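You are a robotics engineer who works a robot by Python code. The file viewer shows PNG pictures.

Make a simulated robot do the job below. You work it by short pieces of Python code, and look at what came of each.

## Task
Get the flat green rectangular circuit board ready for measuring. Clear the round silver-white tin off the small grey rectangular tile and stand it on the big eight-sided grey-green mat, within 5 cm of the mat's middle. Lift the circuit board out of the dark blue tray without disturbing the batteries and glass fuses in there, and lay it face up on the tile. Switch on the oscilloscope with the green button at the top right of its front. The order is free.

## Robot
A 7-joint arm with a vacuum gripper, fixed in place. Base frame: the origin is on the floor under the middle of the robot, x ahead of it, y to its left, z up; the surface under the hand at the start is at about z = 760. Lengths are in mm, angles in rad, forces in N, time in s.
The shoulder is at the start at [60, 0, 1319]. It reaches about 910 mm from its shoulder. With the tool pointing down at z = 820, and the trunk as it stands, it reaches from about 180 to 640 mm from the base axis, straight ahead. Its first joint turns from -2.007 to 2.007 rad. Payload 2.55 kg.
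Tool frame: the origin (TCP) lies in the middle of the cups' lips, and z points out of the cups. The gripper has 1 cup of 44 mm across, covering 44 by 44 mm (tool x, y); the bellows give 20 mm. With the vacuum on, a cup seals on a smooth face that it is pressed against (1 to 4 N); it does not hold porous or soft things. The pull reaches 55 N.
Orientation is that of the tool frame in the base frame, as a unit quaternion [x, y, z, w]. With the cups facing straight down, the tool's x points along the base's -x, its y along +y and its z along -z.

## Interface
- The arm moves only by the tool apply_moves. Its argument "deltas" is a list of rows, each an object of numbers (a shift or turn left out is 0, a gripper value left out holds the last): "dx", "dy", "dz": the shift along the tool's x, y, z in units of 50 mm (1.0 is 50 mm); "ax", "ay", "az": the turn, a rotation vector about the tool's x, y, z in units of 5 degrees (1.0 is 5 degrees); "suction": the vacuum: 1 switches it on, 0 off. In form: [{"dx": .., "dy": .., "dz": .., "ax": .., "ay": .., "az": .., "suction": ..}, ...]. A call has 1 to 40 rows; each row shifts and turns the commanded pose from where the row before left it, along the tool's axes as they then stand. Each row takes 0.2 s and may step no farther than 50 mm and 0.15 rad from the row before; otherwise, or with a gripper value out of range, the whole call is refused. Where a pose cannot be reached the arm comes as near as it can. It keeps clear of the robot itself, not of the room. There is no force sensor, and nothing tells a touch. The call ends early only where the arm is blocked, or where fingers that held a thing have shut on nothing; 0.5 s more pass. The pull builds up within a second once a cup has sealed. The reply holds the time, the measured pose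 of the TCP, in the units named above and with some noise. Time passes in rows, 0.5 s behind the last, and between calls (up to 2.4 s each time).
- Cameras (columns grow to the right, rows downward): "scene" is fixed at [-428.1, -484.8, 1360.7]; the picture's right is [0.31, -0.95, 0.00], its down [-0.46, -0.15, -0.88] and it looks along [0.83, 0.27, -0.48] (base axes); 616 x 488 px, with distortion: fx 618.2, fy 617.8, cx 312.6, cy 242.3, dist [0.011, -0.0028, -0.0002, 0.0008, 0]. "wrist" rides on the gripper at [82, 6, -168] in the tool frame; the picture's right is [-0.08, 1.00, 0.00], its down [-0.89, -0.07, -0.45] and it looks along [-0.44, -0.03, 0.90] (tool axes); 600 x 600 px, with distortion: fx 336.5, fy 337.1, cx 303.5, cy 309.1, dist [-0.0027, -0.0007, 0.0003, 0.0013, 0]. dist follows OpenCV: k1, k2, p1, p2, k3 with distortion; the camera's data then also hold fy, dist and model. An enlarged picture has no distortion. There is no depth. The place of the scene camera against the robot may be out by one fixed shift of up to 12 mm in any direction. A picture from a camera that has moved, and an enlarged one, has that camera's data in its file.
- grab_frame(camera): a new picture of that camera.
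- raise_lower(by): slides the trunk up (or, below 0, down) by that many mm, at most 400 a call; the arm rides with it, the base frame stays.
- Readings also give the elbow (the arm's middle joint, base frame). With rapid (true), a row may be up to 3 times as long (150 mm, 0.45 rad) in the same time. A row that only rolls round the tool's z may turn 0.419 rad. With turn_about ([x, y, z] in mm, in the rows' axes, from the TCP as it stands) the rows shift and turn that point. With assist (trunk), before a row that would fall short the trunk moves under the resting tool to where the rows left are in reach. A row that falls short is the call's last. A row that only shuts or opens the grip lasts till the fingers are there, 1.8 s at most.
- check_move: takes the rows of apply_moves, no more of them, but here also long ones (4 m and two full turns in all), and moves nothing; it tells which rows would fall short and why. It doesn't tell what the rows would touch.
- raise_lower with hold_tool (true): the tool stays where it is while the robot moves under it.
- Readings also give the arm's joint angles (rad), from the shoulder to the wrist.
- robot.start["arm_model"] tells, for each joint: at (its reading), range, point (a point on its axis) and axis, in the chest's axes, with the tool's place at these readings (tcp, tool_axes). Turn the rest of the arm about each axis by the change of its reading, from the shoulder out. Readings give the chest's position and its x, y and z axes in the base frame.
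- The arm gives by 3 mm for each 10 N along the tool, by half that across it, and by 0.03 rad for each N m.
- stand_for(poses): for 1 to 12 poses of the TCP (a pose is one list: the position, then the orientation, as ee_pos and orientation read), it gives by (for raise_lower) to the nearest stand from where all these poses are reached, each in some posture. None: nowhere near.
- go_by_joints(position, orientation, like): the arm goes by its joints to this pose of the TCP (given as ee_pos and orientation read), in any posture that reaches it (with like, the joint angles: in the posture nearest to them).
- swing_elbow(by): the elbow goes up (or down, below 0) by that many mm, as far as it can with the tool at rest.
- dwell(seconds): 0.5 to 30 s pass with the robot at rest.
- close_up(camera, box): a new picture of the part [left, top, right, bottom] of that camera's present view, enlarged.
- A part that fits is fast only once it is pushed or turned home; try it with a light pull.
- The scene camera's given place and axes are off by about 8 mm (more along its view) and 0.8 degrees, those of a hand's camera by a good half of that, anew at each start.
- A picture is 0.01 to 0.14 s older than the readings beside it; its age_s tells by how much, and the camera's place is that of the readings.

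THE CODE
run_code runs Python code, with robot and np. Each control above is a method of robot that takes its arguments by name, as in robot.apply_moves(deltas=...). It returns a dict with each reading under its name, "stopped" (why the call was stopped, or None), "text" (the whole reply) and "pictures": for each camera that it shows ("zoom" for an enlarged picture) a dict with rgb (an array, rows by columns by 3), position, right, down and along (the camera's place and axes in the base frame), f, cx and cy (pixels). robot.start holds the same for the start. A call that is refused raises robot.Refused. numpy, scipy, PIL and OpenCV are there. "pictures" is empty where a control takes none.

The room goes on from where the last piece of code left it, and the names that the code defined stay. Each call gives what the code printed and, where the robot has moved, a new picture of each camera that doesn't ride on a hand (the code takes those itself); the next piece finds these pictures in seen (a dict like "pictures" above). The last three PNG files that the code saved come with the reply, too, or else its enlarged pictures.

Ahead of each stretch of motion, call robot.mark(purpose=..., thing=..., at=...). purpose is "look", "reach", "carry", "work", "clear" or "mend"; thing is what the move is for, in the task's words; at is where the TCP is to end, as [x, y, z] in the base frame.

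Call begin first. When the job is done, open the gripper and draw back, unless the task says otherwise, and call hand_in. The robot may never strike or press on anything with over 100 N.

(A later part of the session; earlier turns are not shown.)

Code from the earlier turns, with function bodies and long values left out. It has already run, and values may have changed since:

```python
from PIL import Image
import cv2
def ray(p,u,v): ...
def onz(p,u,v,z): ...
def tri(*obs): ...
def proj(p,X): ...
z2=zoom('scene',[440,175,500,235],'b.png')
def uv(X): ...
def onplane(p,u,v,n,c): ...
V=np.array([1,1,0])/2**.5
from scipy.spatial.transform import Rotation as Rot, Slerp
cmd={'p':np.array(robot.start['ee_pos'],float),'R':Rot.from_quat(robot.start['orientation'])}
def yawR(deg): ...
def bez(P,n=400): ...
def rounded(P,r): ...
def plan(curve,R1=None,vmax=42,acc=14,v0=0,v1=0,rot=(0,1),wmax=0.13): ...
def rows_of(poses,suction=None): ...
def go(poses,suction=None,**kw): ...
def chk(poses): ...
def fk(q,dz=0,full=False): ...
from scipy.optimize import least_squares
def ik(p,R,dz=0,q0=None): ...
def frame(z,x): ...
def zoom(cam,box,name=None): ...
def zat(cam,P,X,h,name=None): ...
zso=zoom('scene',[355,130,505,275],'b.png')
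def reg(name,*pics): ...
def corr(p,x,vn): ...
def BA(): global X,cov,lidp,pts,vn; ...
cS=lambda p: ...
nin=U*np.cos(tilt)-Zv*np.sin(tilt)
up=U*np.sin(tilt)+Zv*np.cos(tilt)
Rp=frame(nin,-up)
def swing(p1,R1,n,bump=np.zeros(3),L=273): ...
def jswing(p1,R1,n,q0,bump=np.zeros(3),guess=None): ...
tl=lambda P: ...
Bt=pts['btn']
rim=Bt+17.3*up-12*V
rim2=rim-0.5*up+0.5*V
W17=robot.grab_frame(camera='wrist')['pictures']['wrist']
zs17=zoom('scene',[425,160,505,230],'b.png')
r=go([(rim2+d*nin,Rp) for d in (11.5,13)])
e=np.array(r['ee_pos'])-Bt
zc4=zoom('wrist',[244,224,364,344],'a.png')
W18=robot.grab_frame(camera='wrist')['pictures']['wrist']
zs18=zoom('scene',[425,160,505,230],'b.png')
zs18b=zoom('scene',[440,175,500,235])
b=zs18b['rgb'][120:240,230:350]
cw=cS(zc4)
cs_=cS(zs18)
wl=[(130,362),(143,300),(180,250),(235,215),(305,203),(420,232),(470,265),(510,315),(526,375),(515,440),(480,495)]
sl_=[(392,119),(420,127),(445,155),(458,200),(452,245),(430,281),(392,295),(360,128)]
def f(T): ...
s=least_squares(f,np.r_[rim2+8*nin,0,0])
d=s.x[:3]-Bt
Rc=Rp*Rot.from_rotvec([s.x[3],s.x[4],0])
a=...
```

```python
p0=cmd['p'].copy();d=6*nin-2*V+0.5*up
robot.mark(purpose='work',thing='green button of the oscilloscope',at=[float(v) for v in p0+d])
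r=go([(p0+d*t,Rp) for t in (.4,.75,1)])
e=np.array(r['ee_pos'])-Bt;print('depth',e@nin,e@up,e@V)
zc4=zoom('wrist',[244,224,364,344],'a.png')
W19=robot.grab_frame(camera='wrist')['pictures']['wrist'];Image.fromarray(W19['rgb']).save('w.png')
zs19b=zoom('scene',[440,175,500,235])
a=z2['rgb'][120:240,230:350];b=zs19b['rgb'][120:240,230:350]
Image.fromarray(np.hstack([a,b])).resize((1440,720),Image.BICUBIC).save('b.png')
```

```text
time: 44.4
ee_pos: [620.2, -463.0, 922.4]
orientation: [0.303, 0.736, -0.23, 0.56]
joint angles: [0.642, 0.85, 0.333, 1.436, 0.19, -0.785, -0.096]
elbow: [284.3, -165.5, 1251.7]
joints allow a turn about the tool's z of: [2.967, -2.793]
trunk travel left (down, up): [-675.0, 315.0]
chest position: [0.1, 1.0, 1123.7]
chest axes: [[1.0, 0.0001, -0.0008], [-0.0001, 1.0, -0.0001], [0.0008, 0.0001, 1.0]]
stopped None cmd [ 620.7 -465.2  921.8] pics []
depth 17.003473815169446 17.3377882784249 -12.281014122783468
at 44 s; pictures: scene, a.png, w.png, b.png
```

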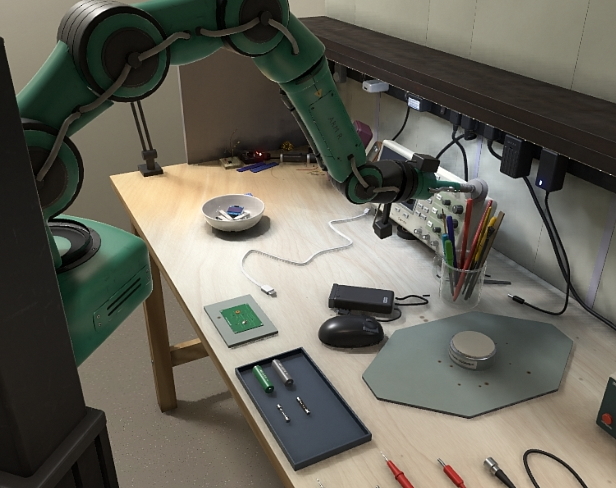

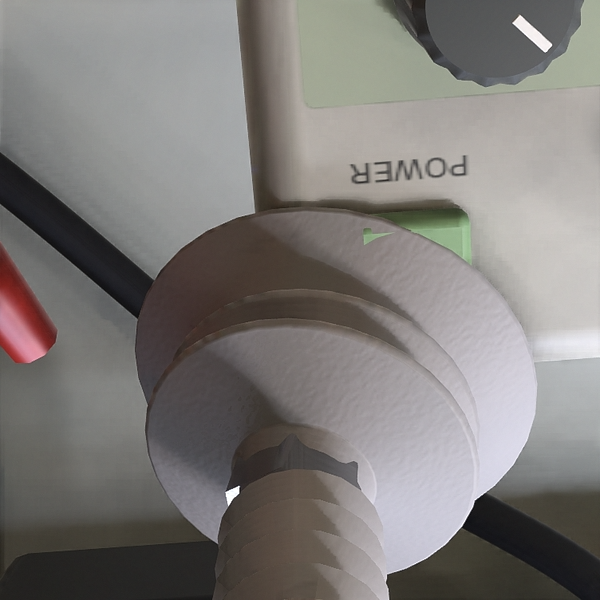

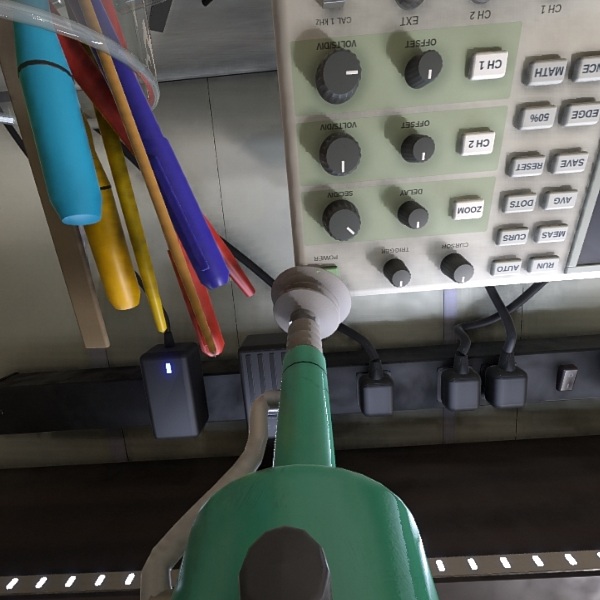

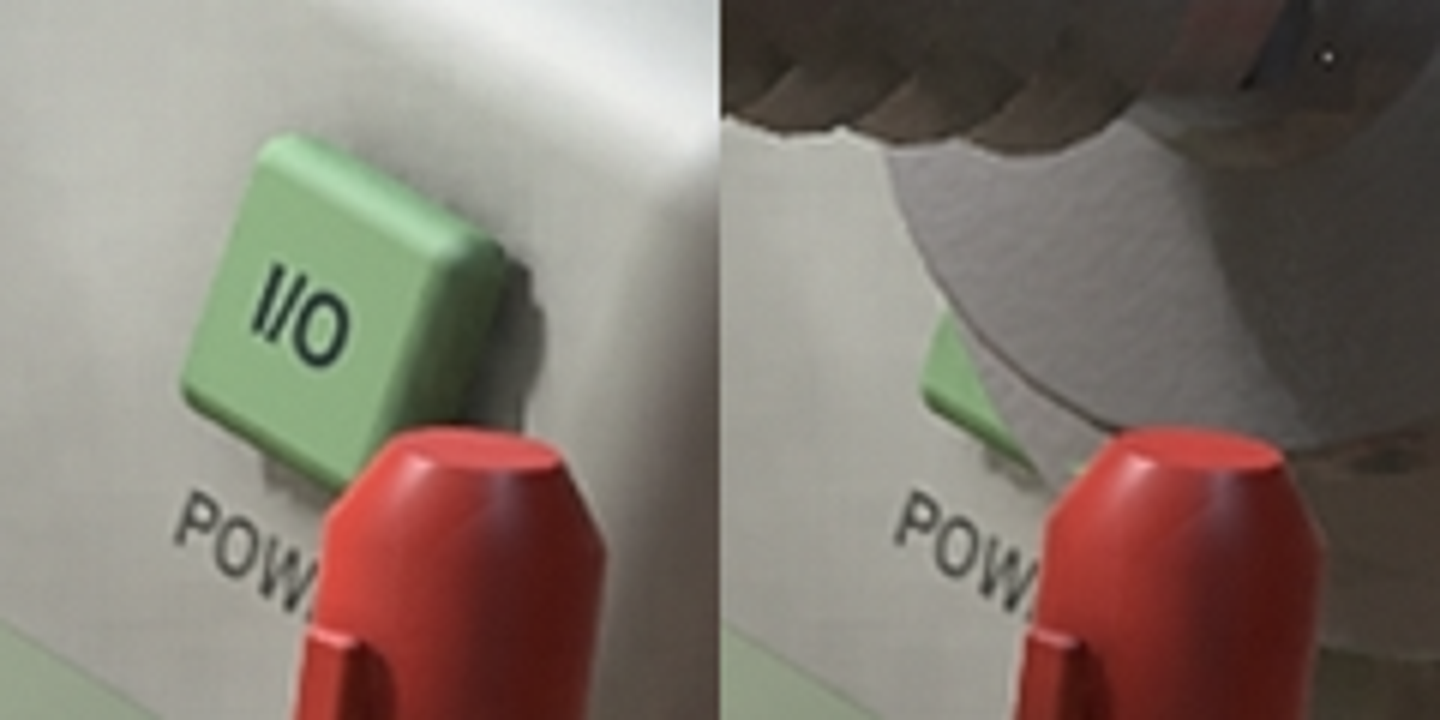

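```python
c=cS(z2);print('px per mm in the x6 crop',6*(proj(c,Bt+nin)-proj(c,Bt)),6*(proj(c,Bt+up)-proj(c,Bt)),6*(proj(c,Bt+V)-proj(c,Bt)))
zoom('scene',[360,130,460,230],'a.png')
zs19=zoom('scene',[440,162,505,222],'b.png')
zc6=zoom('wrist',[264,250,356,342],'c.png')
```

```text
px per mm in the x6 crop [19.8  1.7] [  9.  -25.4] [-17.8 -10.1]
at 44 s; pictures: a.png, b.png, c.png
```

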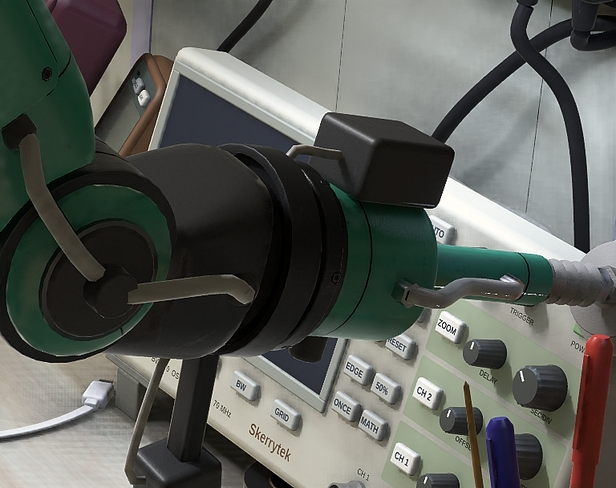

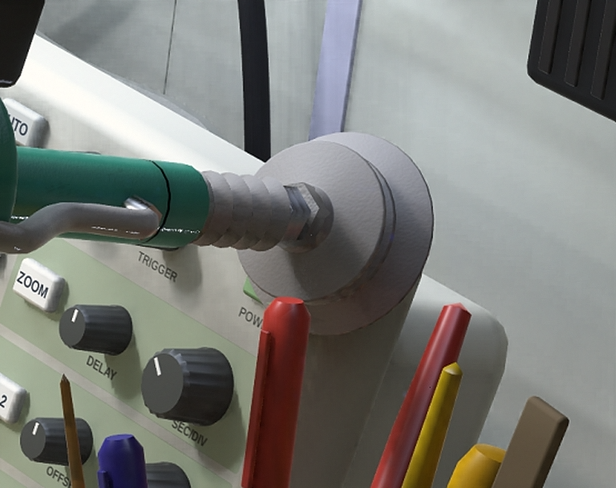

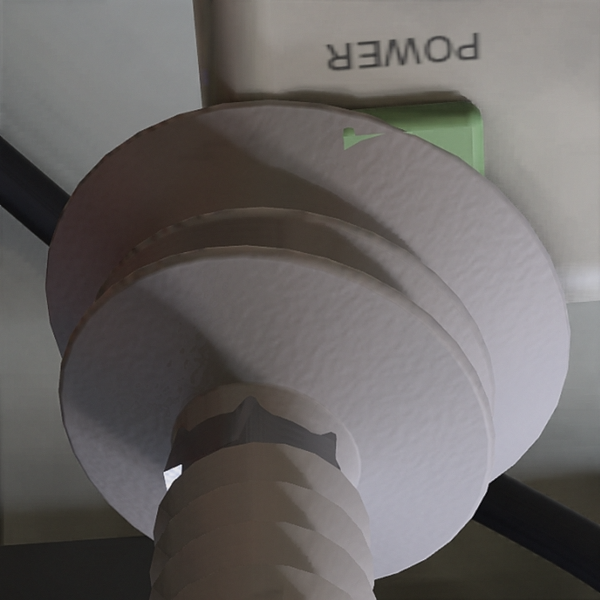

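```python
p0=cmd['p'].copy();p1=p0-23*nin
robot.mark(purpose='mend',thing='green button of the oscilloscope',at=[float(v) for v in p1])
r=go([(p0+(p1-p0)*t,Rp) for t in (.25,.65,1)])
e=np.array(r['ee_pos'])-Bt;print('depth',e@nin,e@up,e@V)
zc4=zoom('wrist',[244,224,364,344],'a.png')
W20=robot.grab_frame(camera='wrist')['pictures']['wrist'];Image.fromarray(W20['rgb']).save('w.png')
zoom('scene',[360,130,500,235],'b.png');
```

```text
time: 45.5
ee_pos: [606.4, -451.9, 928.0]
orientation: [0.303, 0.735, -0.231, 0.56]
joint angles: [0.637, 0.787, 0.363, 1.511, 0.19, -0.829, -0.091]
elbow: [276.1, -157.9, 1264.8]
joints allow a turn about the tool's z of: [2.967, -2.793]
trunk travel left (down, up): [-675.0, 315.0]
chest position: [0.3, 0.7, 1123.7]
chest axes: [[1.0, -0.0001, -0.001], [0.0001, 1.0, 0.0002], [0.001, -0.0002, 1.0]]
stopped None cmd [ 605.  -449.5  927.9] pics []
depth -1.4553057756638068 18.136822706369195 -14.190202431987178
at 45 s; pictures: scene, a.png, w.png, b.png
```

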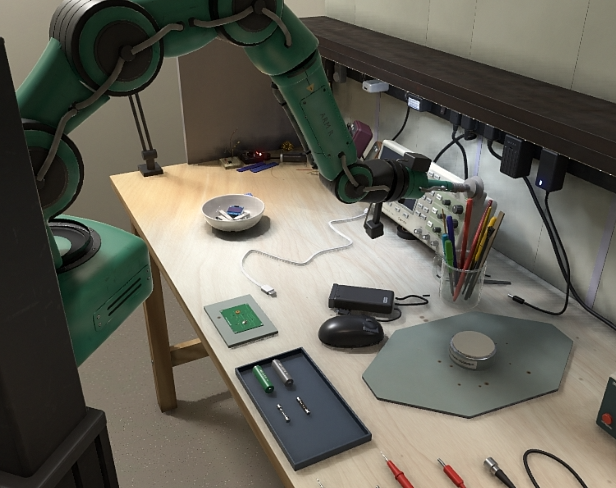

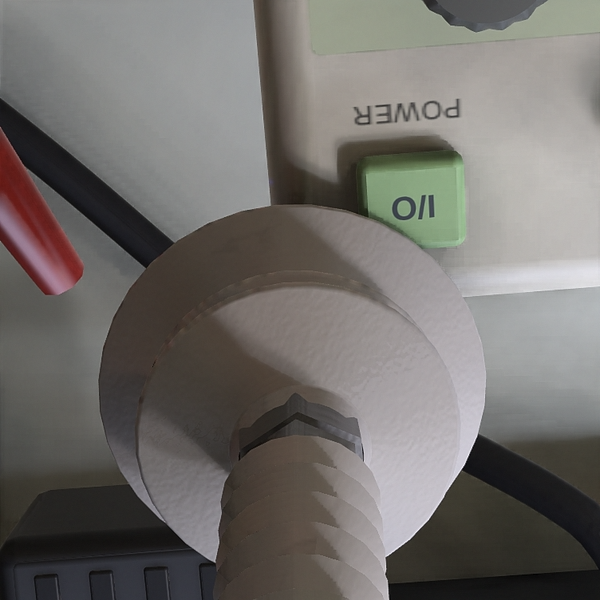

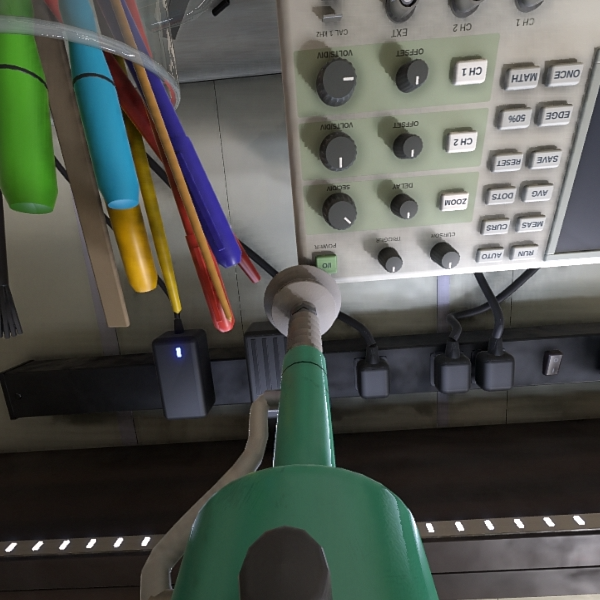

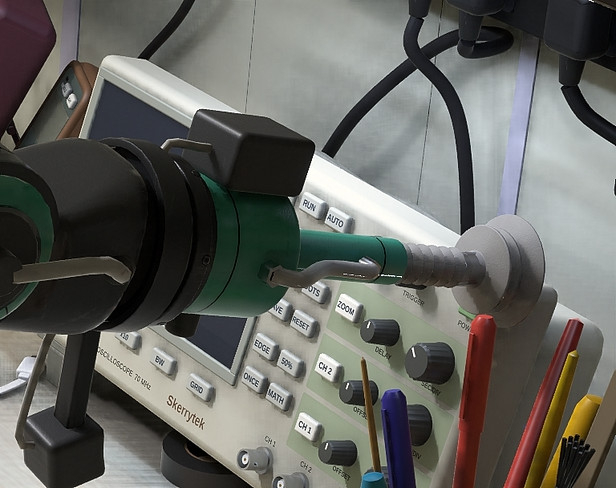

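```python
be=np.radians(30);rr,hh=20,14
zt=nin*np.cos(be)-V*np.sin(be);Ry=frame(zt,-up);yt=Ry.apply([0,1,0]);print(yt@V,yt@nin)
C0=Bt+1.0*up
def tcp_at(al):
    b=be-np.radians(al)
    piv=C0+al/15*nin-((rr*np.sin(b)+hh*np.cos(b))*nin+(rr*np.cos(b)-hh*np.sin(b))*V)
    return piv+(hh+al/3+al/25)*zt
e0=cmd['p']+Rp.apply([0,rr,0]);e1=C0-7*nin
sl=Slerp([0,1],Rot.concatenate([Rp,Ry]))
P=[]
for t in (.05,.16,.32,.5,.68,.84,.95,1):
    P.append((e0+(e1-e0)*t-6*np.sin(np.pi*t**.6)*nin-sl(t).apply([0,rr,0]),sl(t)))
Pp=[(tcp_at(a),Ry) for a in (0,8,16,23,28)]
chk(P+Pp)
q,e=ik(*Pp[-1],-195,r['joint angles']);print(np.round(q,2).tolist(),e,[uv(x).round().tolist() for x in fk(q,-195,True)[2]])
print('cam',uv(Pp[-1][0]+Ry.apply([105,6,-175])),'box',uv(Pp[-1][0]+Ry.apply([-65,20,-105])))
print([np.array([(p-Bt)@nin,(p-Bt)@up,(p-Bt)@V]) for p,_ in P+Pp])
```

```text
0.8660254037844385 0.4999999999999998
13 every row is in reach
[0.42, 1.1, 0.18, 1.22, 1.14, -1.0, -0.72] 0.013234211204108852 [[43.0, 43.0, 1024.0], [43.0, 43.0, 1124.0], [174.0, 93.0, 1194.0], [323.0, 151.0, 1204.0], [406.0, 183.0, 1144.0], [525.0, 228.0, 971.0], [584.0, 193.0, 955.0]]
cam [582.5 184.4 846.4] box [692.2 161.5 992.8]
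[array([ -7.7,  16.5, -13.8]), array([-11.3,  14.7, -14.5]), array([-14.3,  12.1, -15.3]), array([-15.9,   9.2, -16.1]), array([-16.6,   6.2, -16.7]), array([-16.9,   3.6, -17.1]), array([-17. ,   1.8, -17.3]), array([-17. ,   1. , -17.3]), array([-10. ,   1. , -17.3]), array([ -5.2,   1. , -21.8]), array([ -0.1,   1. , -26. ]), array([  4.8,   1. , -29.4]), array([  8.4,   1. , -31.7])]
at 45 s; pictures: scene
```

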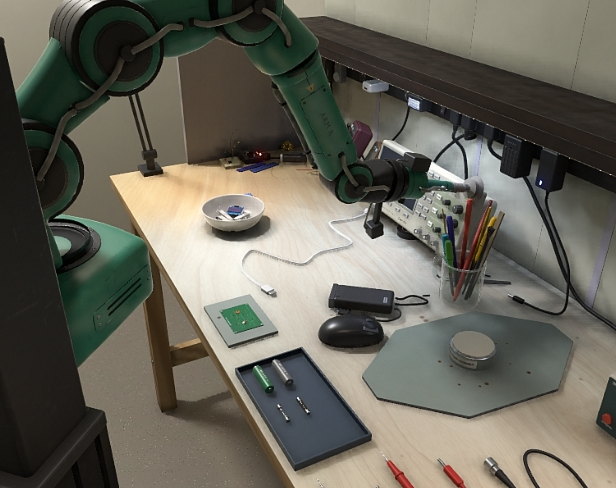

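```python
robot.mark(purpose='mend',thing='green button of the oscilloscope',at=[float(v) for v in P[-1][0]])
r=go(P)
e=np.array(r['ee_pos'])-Bt;print('depth',e@nin,e@up,e@V)
zc7=zoom('wrist',[254,224,394,364],'a.png')
W21=robot.grab_frame(camera='wrist')['pictures']['wrist'];Image.fromarray(W21['rgb']).save('w.png')
zs21=zoom('scene',[435,165,505,230],'b.png')
reg('w21',zc7);reg('S',zs21)
print(proj(cS(zc7),Bt),proj(cS(zc7),np.array(r['ee_pos'])+22*yt))
```

```text
time: 47.6
ee_pos: [589.9, -438.6, 916.1]
orientation: [0.438, 0.648, -0.417, 0.463]
joint angles: [0.372, 1.012, 0.244, 1.297, 1.162, -1.049, -0.686]
elbow: [330.0, -106.0, 1219.4]
joints allow a turn about the tool's z of: [3.84, -2.269]
trunk travel left (down, up): [-675.0, 315.0]
chest position: [0.4, -0.3, 1124.0]
chest axes: [[1.0, 0.0, -0.0015], [0.0, 1.0, -0.0001], [0.0015, 0.0001, 1.0]]
stopped None cmd [ 590.4 -440.3  915.5] pics []
depth -18.680277074008306 1.1388709541372155 -16.45294413178416
[387.5 287.1] [382.  319.8]
at 48 s; pictures: scene, a.png, w.png, b.png
```

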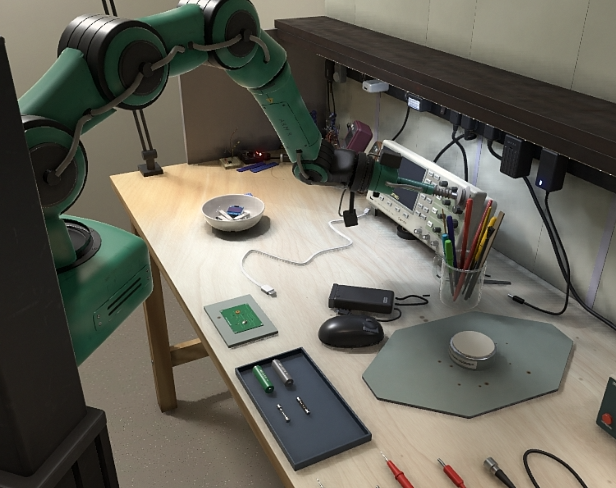

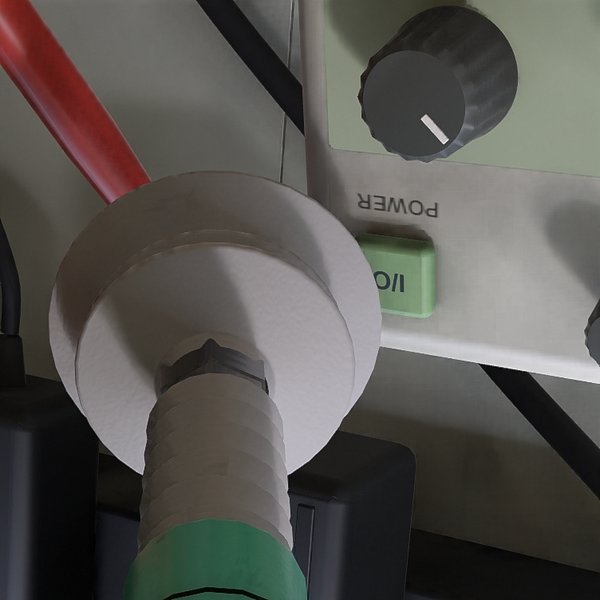

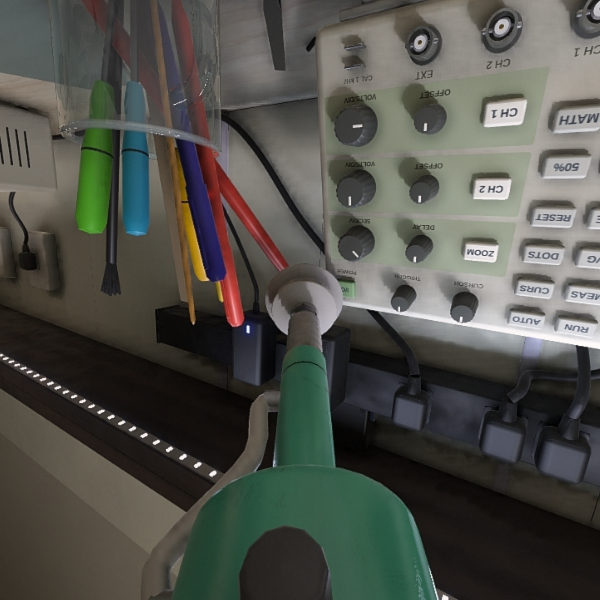

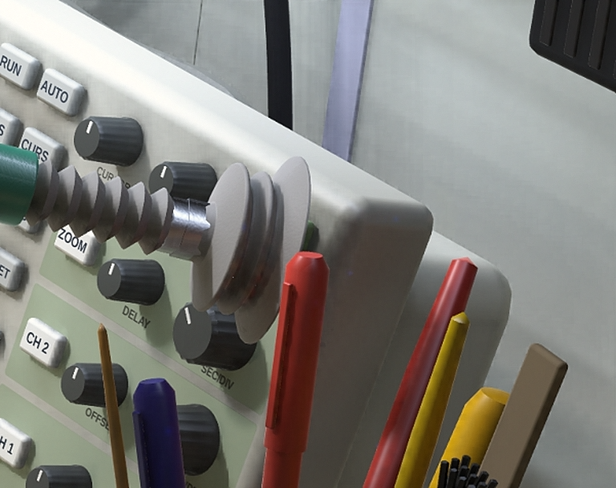

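```python
Pp=[(tcp_at(a)-1.0*up,Ry) for a in (0,8,16,23,28)]
robot.mark(purpose='work',thing='green button of the oscilloscope',at=[float(v) for v in Pp[-1][0]])
r=go(Pp)
e=np.array(r['ee_pos'])-Bt;print('depth',e@nin,e@up,e@V)
zc8=zoom('wrist',[254,224,394,364],'a.png')
zs22=zoom('scene',[365,130,505,240],'b.png')
zs22b=zoom('scene',[440,175,500,235],'c.png')
```

```text
time: 48.8
ee_pos: [597.4, -465.0, 908.2]
orientation: [0.438, 0.648, -0.416, 0.464]
joint angles: [0.415, 1.086, 0.216, 1.208, 1.141, -1.007, -0.719]
elbow: [337.7, -121.4, 1203.3]
joints allow a turn about the tool's z of: [3.84, -2.269]
trunk travel left (down, up): [-675.0, 315.0]
chest position: [-0.1, 0.2, 1124.0]
chest axes: [[1.0, 0.0002, -0.001], [-0.0002, 1.0, -0.0005], [0.001, 0.0005, 1.0]]
stopped None cmd [ 597.3 -467.6  907.9] pics []
depth 6.522526555587163 -0.21526685570642837 -29.817262296209893
at 49 s; pictures: scene, a.png, b.png, c.png
```

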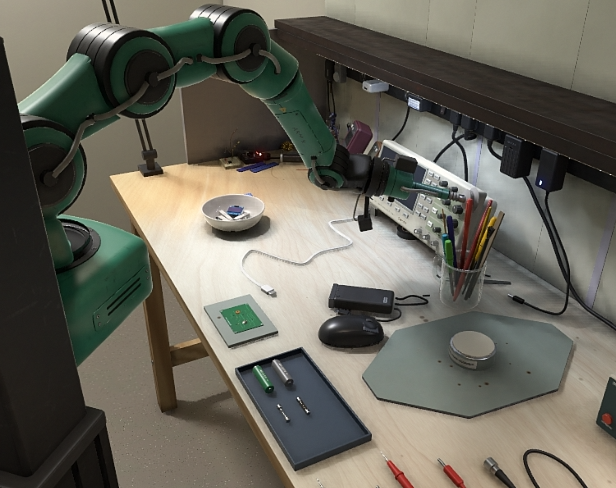

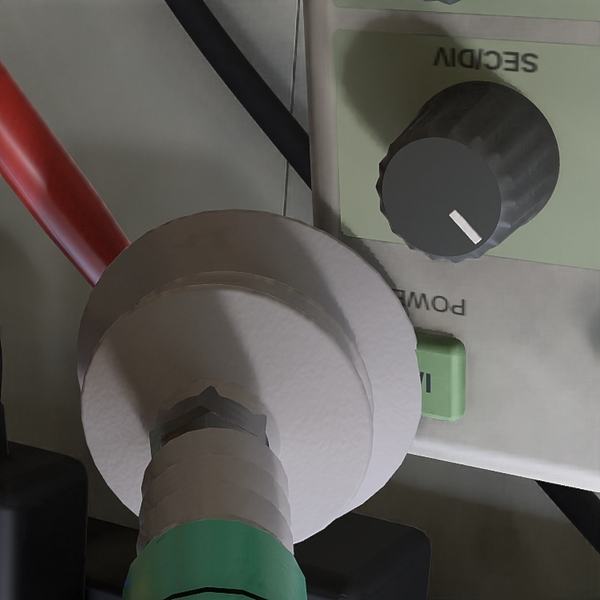

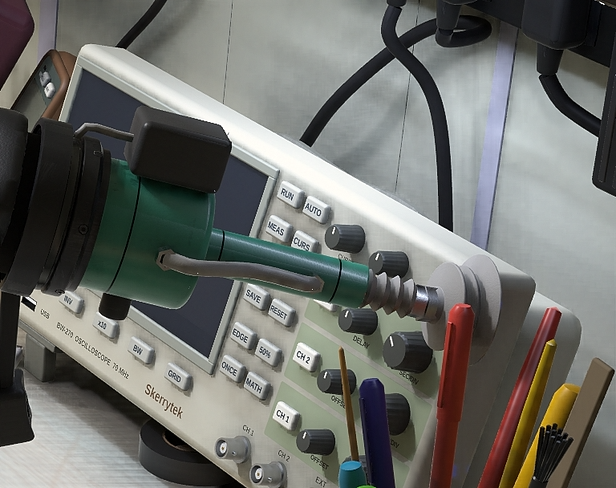

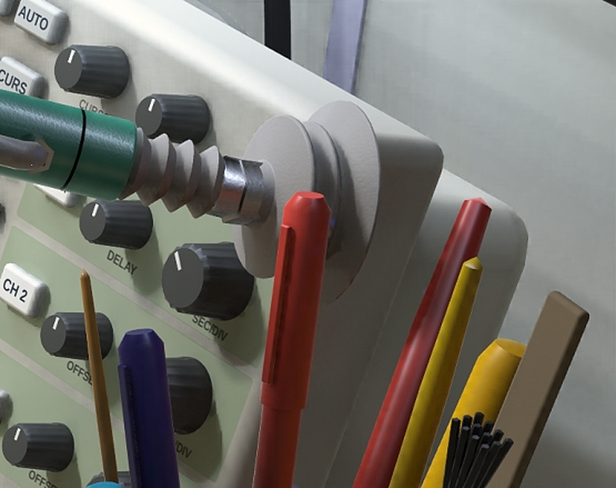

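```python
reg('w22',zc8)
zc9=zoom('wrist',[324,276,384,336]);reg('w22',zc9)
a=Image.fromarray(zc7['rgb'][170:350,300:480]).resize((720,720),Image.BICUBIC);b=Image.fromarray(zc8['rgb'][265:445,330:510]).resize((720,720),Image.BICUBIC)
Image.fromarray(np.hstack([np.array(a),np.array(b)])).save('a.png');Image.fromarray(zc9['rgb']).save('b.png')
```

```text
at 49 s; pictures: a.png, b.png
```

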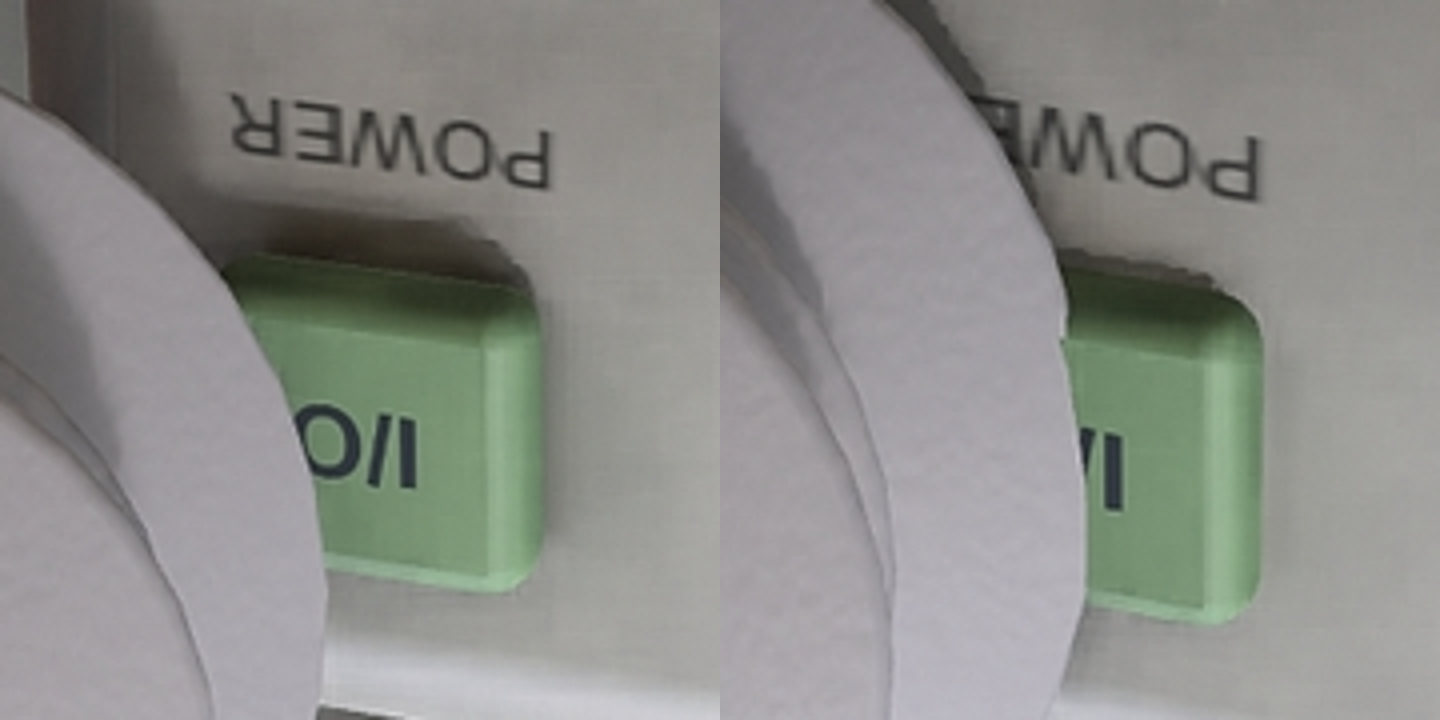

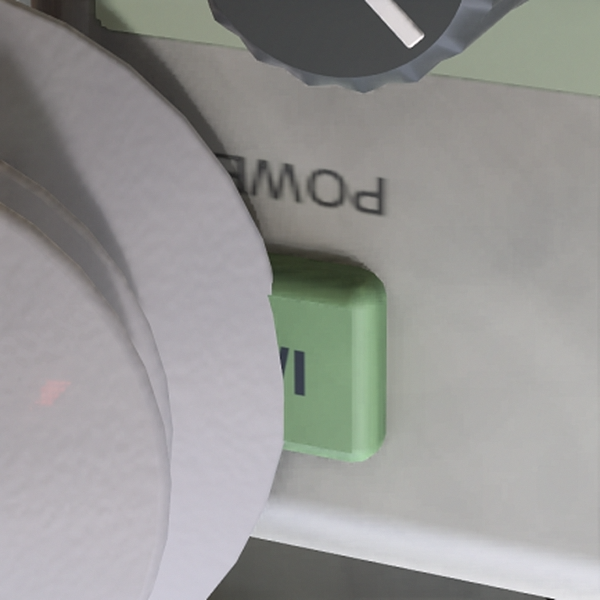

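```python
c7=cS(zc7);c8=cS(zc8)
f7=lambda x,y:(300+x/4,170+y/4);f8=lambda x,y:(330+x/4,265+y/4)
Pc=onplane(c7,*f7(550,188),nin,nin@Bt+4.3);Fc=onplane(c7,*f7(487,577),nin,nin@Bt);Ic=onplane(c7,*f7(408,454),nin,nin@Bt);Km=onplane(c7,435.5,129.5,nin,nin@Bt-8.8)
def travel(c,oP,oF,oI,oK):
    def f(x):
        q=dict(c);q['position']=c['position']+x[:3]
        return np.r_[proj(q,Pc)-oP,proj(q,Km)-oK,proj(q,Fc+x[3]*nin)-oF,proj(q,Ic+x[3]*nin)-oI,x[:3]*.3]
    s=least_squares(f,np.zeros(4));print(np.round(s.x,2).tolist(),s.fun)
travel(c8,f8(538,201),f8(483,609),f8(393,472),(466,227))
c=cS(zs22b if 'view' in zs22b else dict(zs22b,view='S'))
pm=np.array(r['ee_pos'])
for d in range(10,70,5): print(d,proj(c,pm-d*zt),proj(cS(zs21),np.array([589.9,-438.6,916.1])-d*zt))
```

```text
[-0.2, 0.79, -0.32, 1.43] [-0.  -0.6 -0.4  0.1  0.1  0.2  0.5  0.3 -0.1  0.2 -0.1]
10 [349.1 215.8] [232.2 240.9]
15 [327.  210.2] [211.7 235.7]
20 [304.9 204.6] [191.2 230.6]
25 [282.7 199.1] [170.7 225.4]
30 [260.6 193.5] [150.1 220.2]
35 [238.4 188. ] [129.6 215.1]
40 [216.3 182.4] [109.  209.9]
45 [194.1 176.8] [ 88.5 204.8]
50 [171.9 171.3] [ 67.9 199.6]
55 [149.7 165.7] [ 47.3 194.4]
60 [127.5 160.1] [ 26.7 189.2]
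65 [105.3 154.5] [  6.1 184.1]
at 49 s; pictures: none, as the robot has not moved
```

```python
p0=cmd['p'].copy();d=6*zt+2*nin-1.0*V
robot.mark(purpose='work',thing='green button of the oscilloscope',at=[float(v) for v in p0+d])
r=go([(p0+d*t,Ry) for t in (.45,.8,1)])
e=np.array(r['ee_pos'])-Bt;print('depth',e@nin,e@up,e@V)
zc10=zoom('wrist',[254,224,394,364],'a.png')
zs23=zoom('scene',[365,130,505,240],'b.png')
zs23b=zoom('scene',[440,175,500,235],'c.png')
```

```text
time: 49.9
ee_pos: [599.7, -472.2, 907.3]
orientation: [0.435, 0.65, -0.414, 0.465]
joint angles: [0.428, 1.101, 0.209, 1.187, 1.133, -0.991, -0.728]
elbow: [336.8, -125.6, 1199.0]
joints allow a turn about the tool's z of: [3.84, -2.269]
trunk travel left (down, up): [-675.0, 315.0]
chest position: [0.7, 0.8, 1122.9]
chest axes: [[1.0, 0.0002, -0.001], [-0.0002, 1.0, -0.0009], [0.001, 0.0009, 1.0]]
stopped None cmd [ 599.4 -475.4  906. ] pics []
depth 13.241554098595204 0.673366294868109 -33.28208552402392
at 50 s; pictures: scene, a.png, b.png, c.png
```

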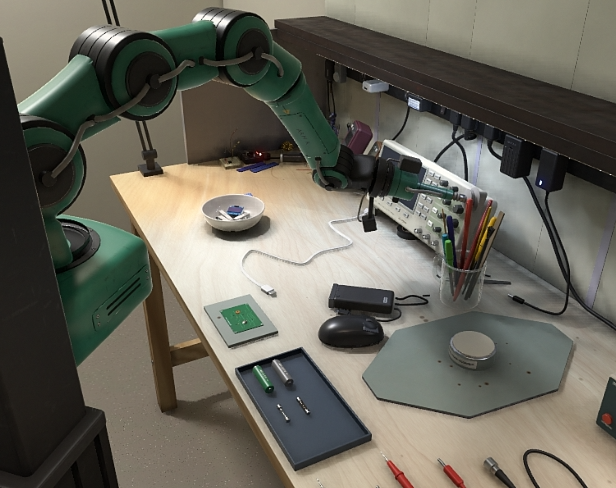

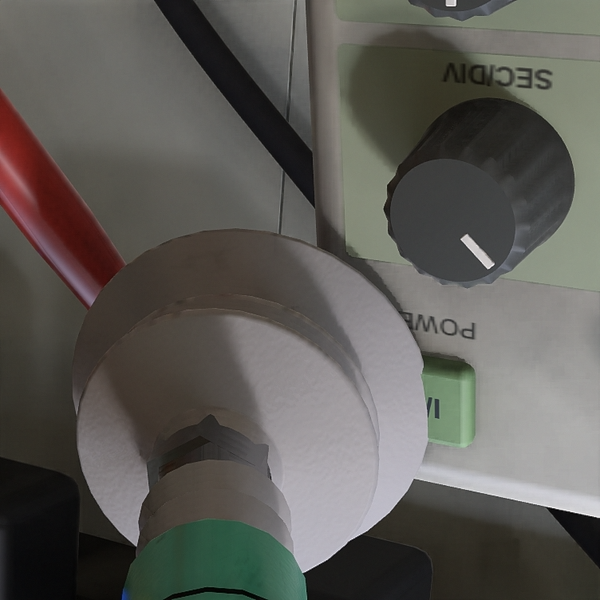

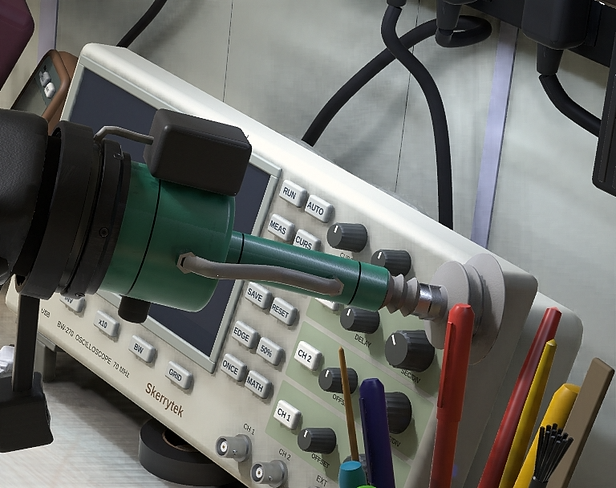

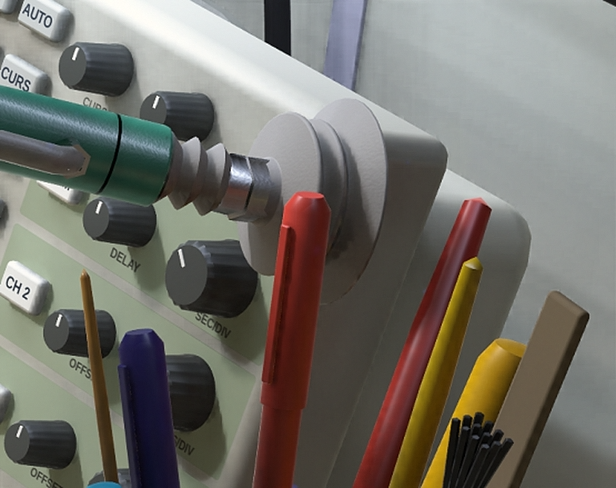

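```python
reg('w23',zc10)
a=Image.fromarray(zc8['rgb'][265:445,330:510]).resize((720,720),Image.BICUBIC);b=Image.fromarray(zc10['rgb'][290:470,340:520]).resize((720,720),Image.BICUBIC)
Image.fromarray(np.hstack([np.array(a),np.array(b)])).save('a.png')
g0=cv2.cvtColor(zs22['rgb'],cv2.COLOR_RGB2GRAY);g1=cv2.cvtColor(zs23['rgb'],cv2.COLOR_RGB2GRAY)
pp=np.array([[82,46],[78,66],[275,170],[313,209],[284,416],[224,448],[163,396],[176,376],[531,280],[580,322],[40,375],[25,360],[459,308]],np.float32)
q,st,_=cv2.calcOpticalFlowPyrLK(g0,g1,pp,None,winSize=(17,17),maxLevel=1)
for a_,b_ in zip(pp,q): print(a_,np.round(b_-a_,2).tolist())
W23=robot.grab_frame(camera='wrist')['pictures']['wrist'];Image.fromarray(W23['rgb']).save('w.png')
```

```text
[82. 46.] [1.9600000381469727, -0.9399999976158142]
[78. 66.] [1.9700000286102295, -1.0700000524520874]
[275. 170.] [2.2100000381469727, -1.2300000190734863]
[313. 209.] [2.2899999618530273, -1.2999999523162842]
[284. 416.] [1.1399999856948853, -1.409999966621399]
[224. 448.] [0.7200000286102295, -1.4199999570846558]
[163. 396.] [0.6100000143051147, -1.3300000429153442]
[176. 376.] [0.75, -1.3799999952316284]
[531. 280.] [2.2300000190734863, -0.8799999952316284]
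[580. 322.] [1.590000033378601, 0.11999999731779099]
[ 40. 375.] [0.09000000357627869, 1.8200000524520874]
[ 25. 360.] [-26.719999313354492, 16.90999984741211]
[459. 308.] [2.049999952316284, -0.4300000071525574]
at 50 s; pictures: a.png, w.png
```

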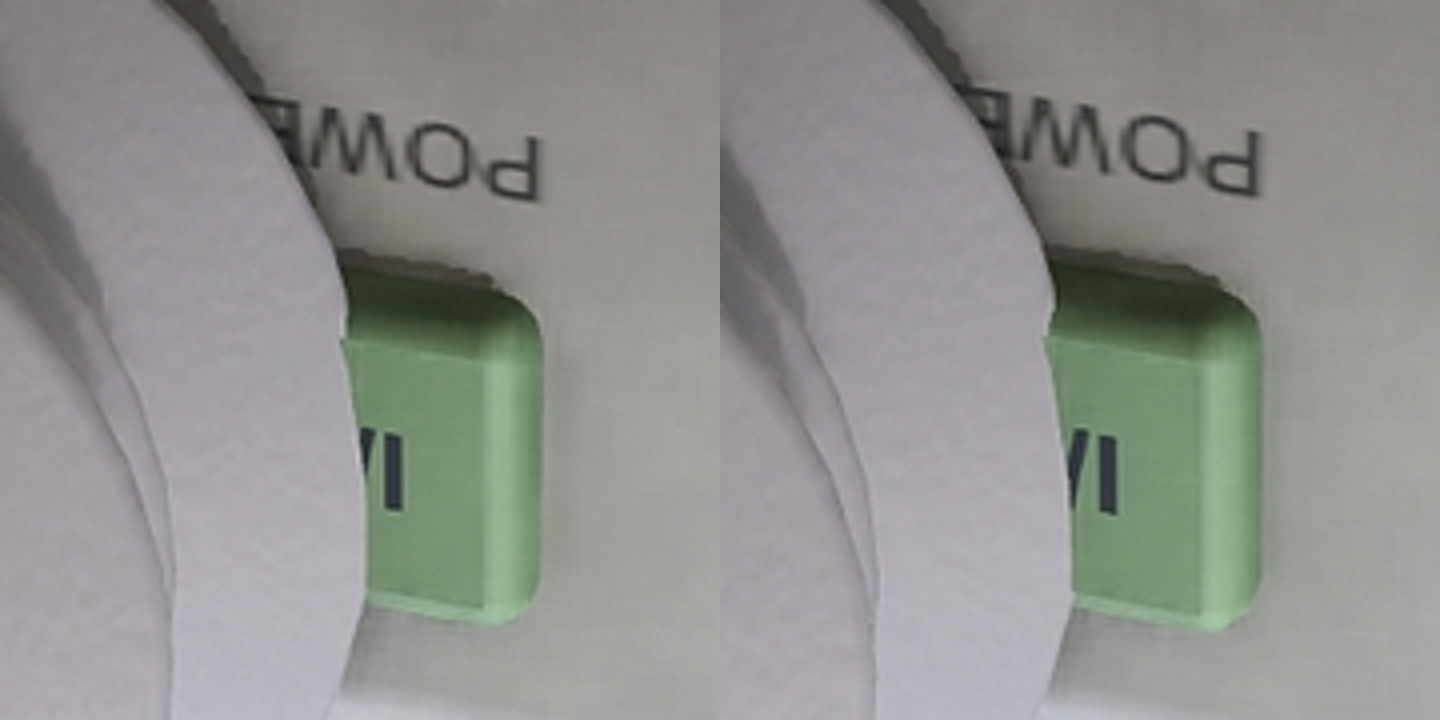

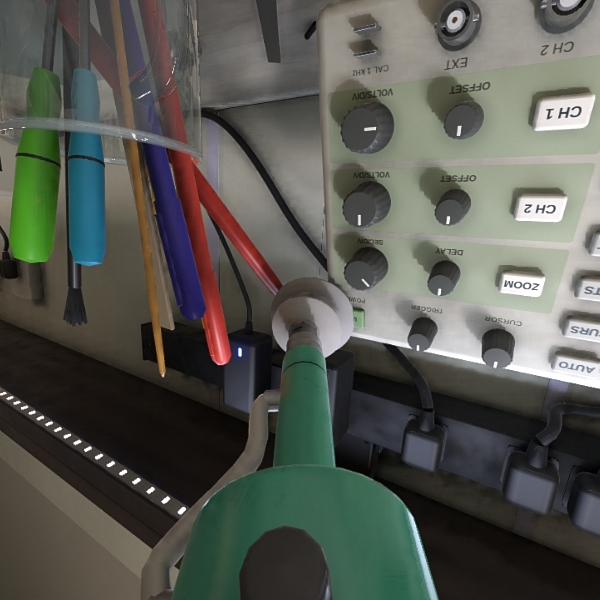

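```python
f10=lambda x,y:(340+x/4,290+y/4)
travel(cS(zc10),f10(540,197),f10(481,615),f10(388,476),(478,251))
p0=cmd['p'].copy();pe=tcp_at(0)-up-8*zt
robot.mark(purpose='clear',thing='green button of the oscilloscope',at=[float(v) for v in pe])
r=go([(p0+(pe-p0)*t,Ry) for t in (.08,.25,.5,.78,1)])
zc11=zoom('wrist',[254,224,394,364],'a.png')
zs24=zoom('scene',[365,130,505,240],'b.png')
```

```text
[-1.95, 1.27, 0.34, 1.55] [-0.6 -0.4  0.1 -0.   0.1  0.4  0.5 -0.  -0.6  0.4  0.1]
time: 51.5
ee_pos: [592.5, -437.2, 915.8]
orientation: [0.438, 0.648, -0.416, 0.464]
joint angles: [0.367, 1.012, 0.246, 1.288, 1.169, -1.049, -0.693]
elbow: [332.9, -105.2, 1217.7]
joints allow a turn about the tool's z of: [3.84, -2.269]
trunk travel left (down, up): [-675.0, 315.0]
chest position: [0.9, 0.9, 1122.4]
chest axes: [[1.0, 0.0, -0.0014], [0.0, 1.0, -0.0001], [0.0014, 0.0001, 1.0]]
stopped None cmd [ 593.1 -437.4  914.5] pics []
at 51 s; pictures: scene, a.png, b.png
```

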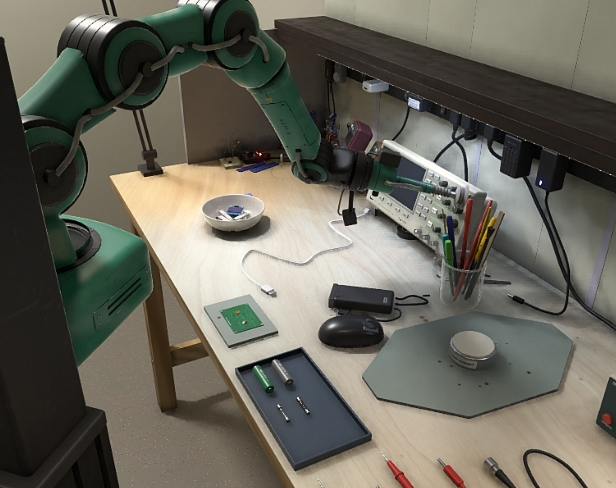

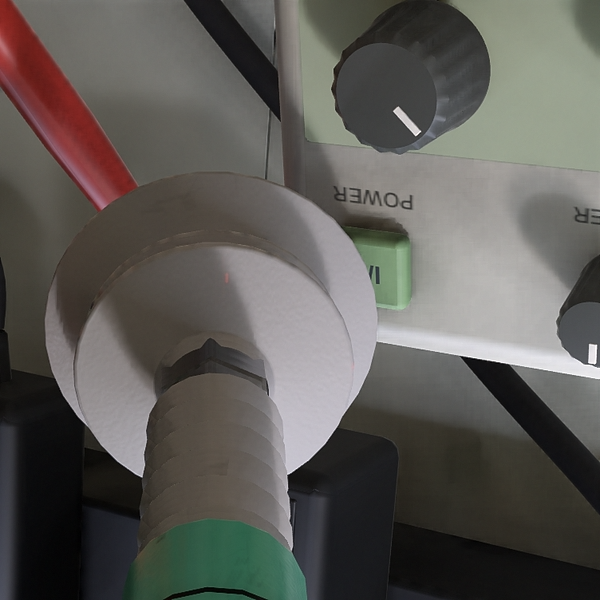

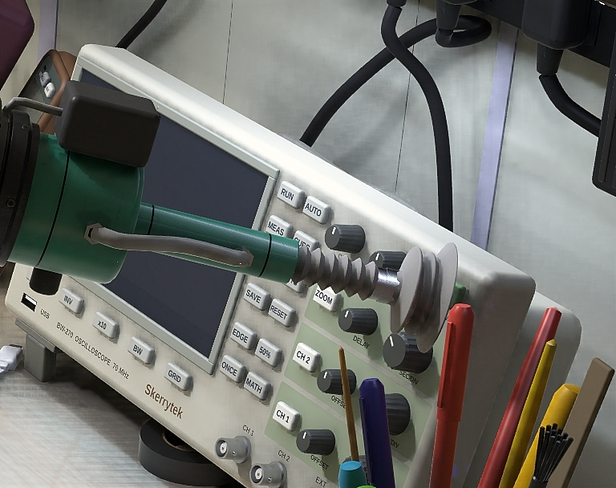

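```python
ims=[]
for s_ in (1.5,3):
    r=robot.dwell(seconds=s_);z=zoom('scene',[365,130,505,240]);ims.append(z['rgb']);print(r['time'],z['rgb'][160:200,190:240].mean((0,1)))
    if np.abs(z['rgb'][160:200,190:240].astype(int)-zs24['rgb'][160:200,190:240]).mean()>10: break
Image.fromarray(np.hstack(ims)).save('a.png')
```

```text
53.0 [52.9 57.5 69.2]
56.0 [52.9 57.5 69.2]
at 56 s; pictures: scene, a.png
```

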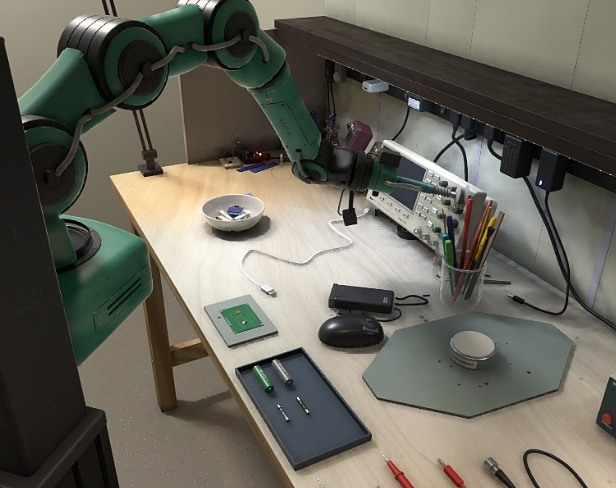

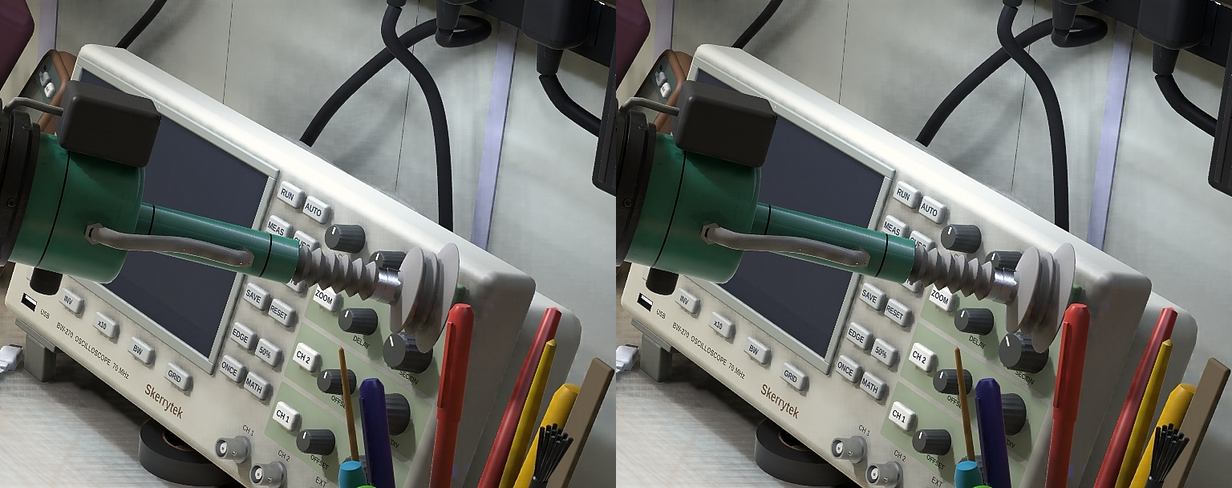

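```python
def warp(src,dst,sc=1,box=None):
    k=dst['f']/src['f']*sc
    x0,y0,w_,h_=box
    Mx=np.array([[k,0,(dst['cx']-x0)*sc-k*src['cx']],[0,k,(dst['cy']-y0)*sc-k*src['cy']]])
    return cv2.warpAffine(src['rgb'],Mx,(w_*sc,h_*sc),flags=cv2.INTER_CUBIC)
bx=(250,160,44,64)
Image.fromarray(np.hstack([warp(z,z2,8,bx) for z in (z2,zs17,zs18b,zs19b)])).save('a.png')
zc12=zoom('wrist',[254,224,394,364]);reg('w24',zc12)
a=Image.fromarray(zc7['rgb'][170:350,300:480]).resize((720,720),Image.BICUBIC);b=Image.fromarray(zc12['rgb'][160:340,275:455]).resize((720,720),Image.BICUBIC)
Image.fromarray(np.hstack([np.array(a),np.array(b)])).save('b.png')
zn=zoom('scene',[355,130,505,275])
Image.fromarray(np.hstack([zso['rgb'],zn['rgb']])).save('c.png')
```

```text
at 56 s; pictures: a.png, b.png, c.png
```

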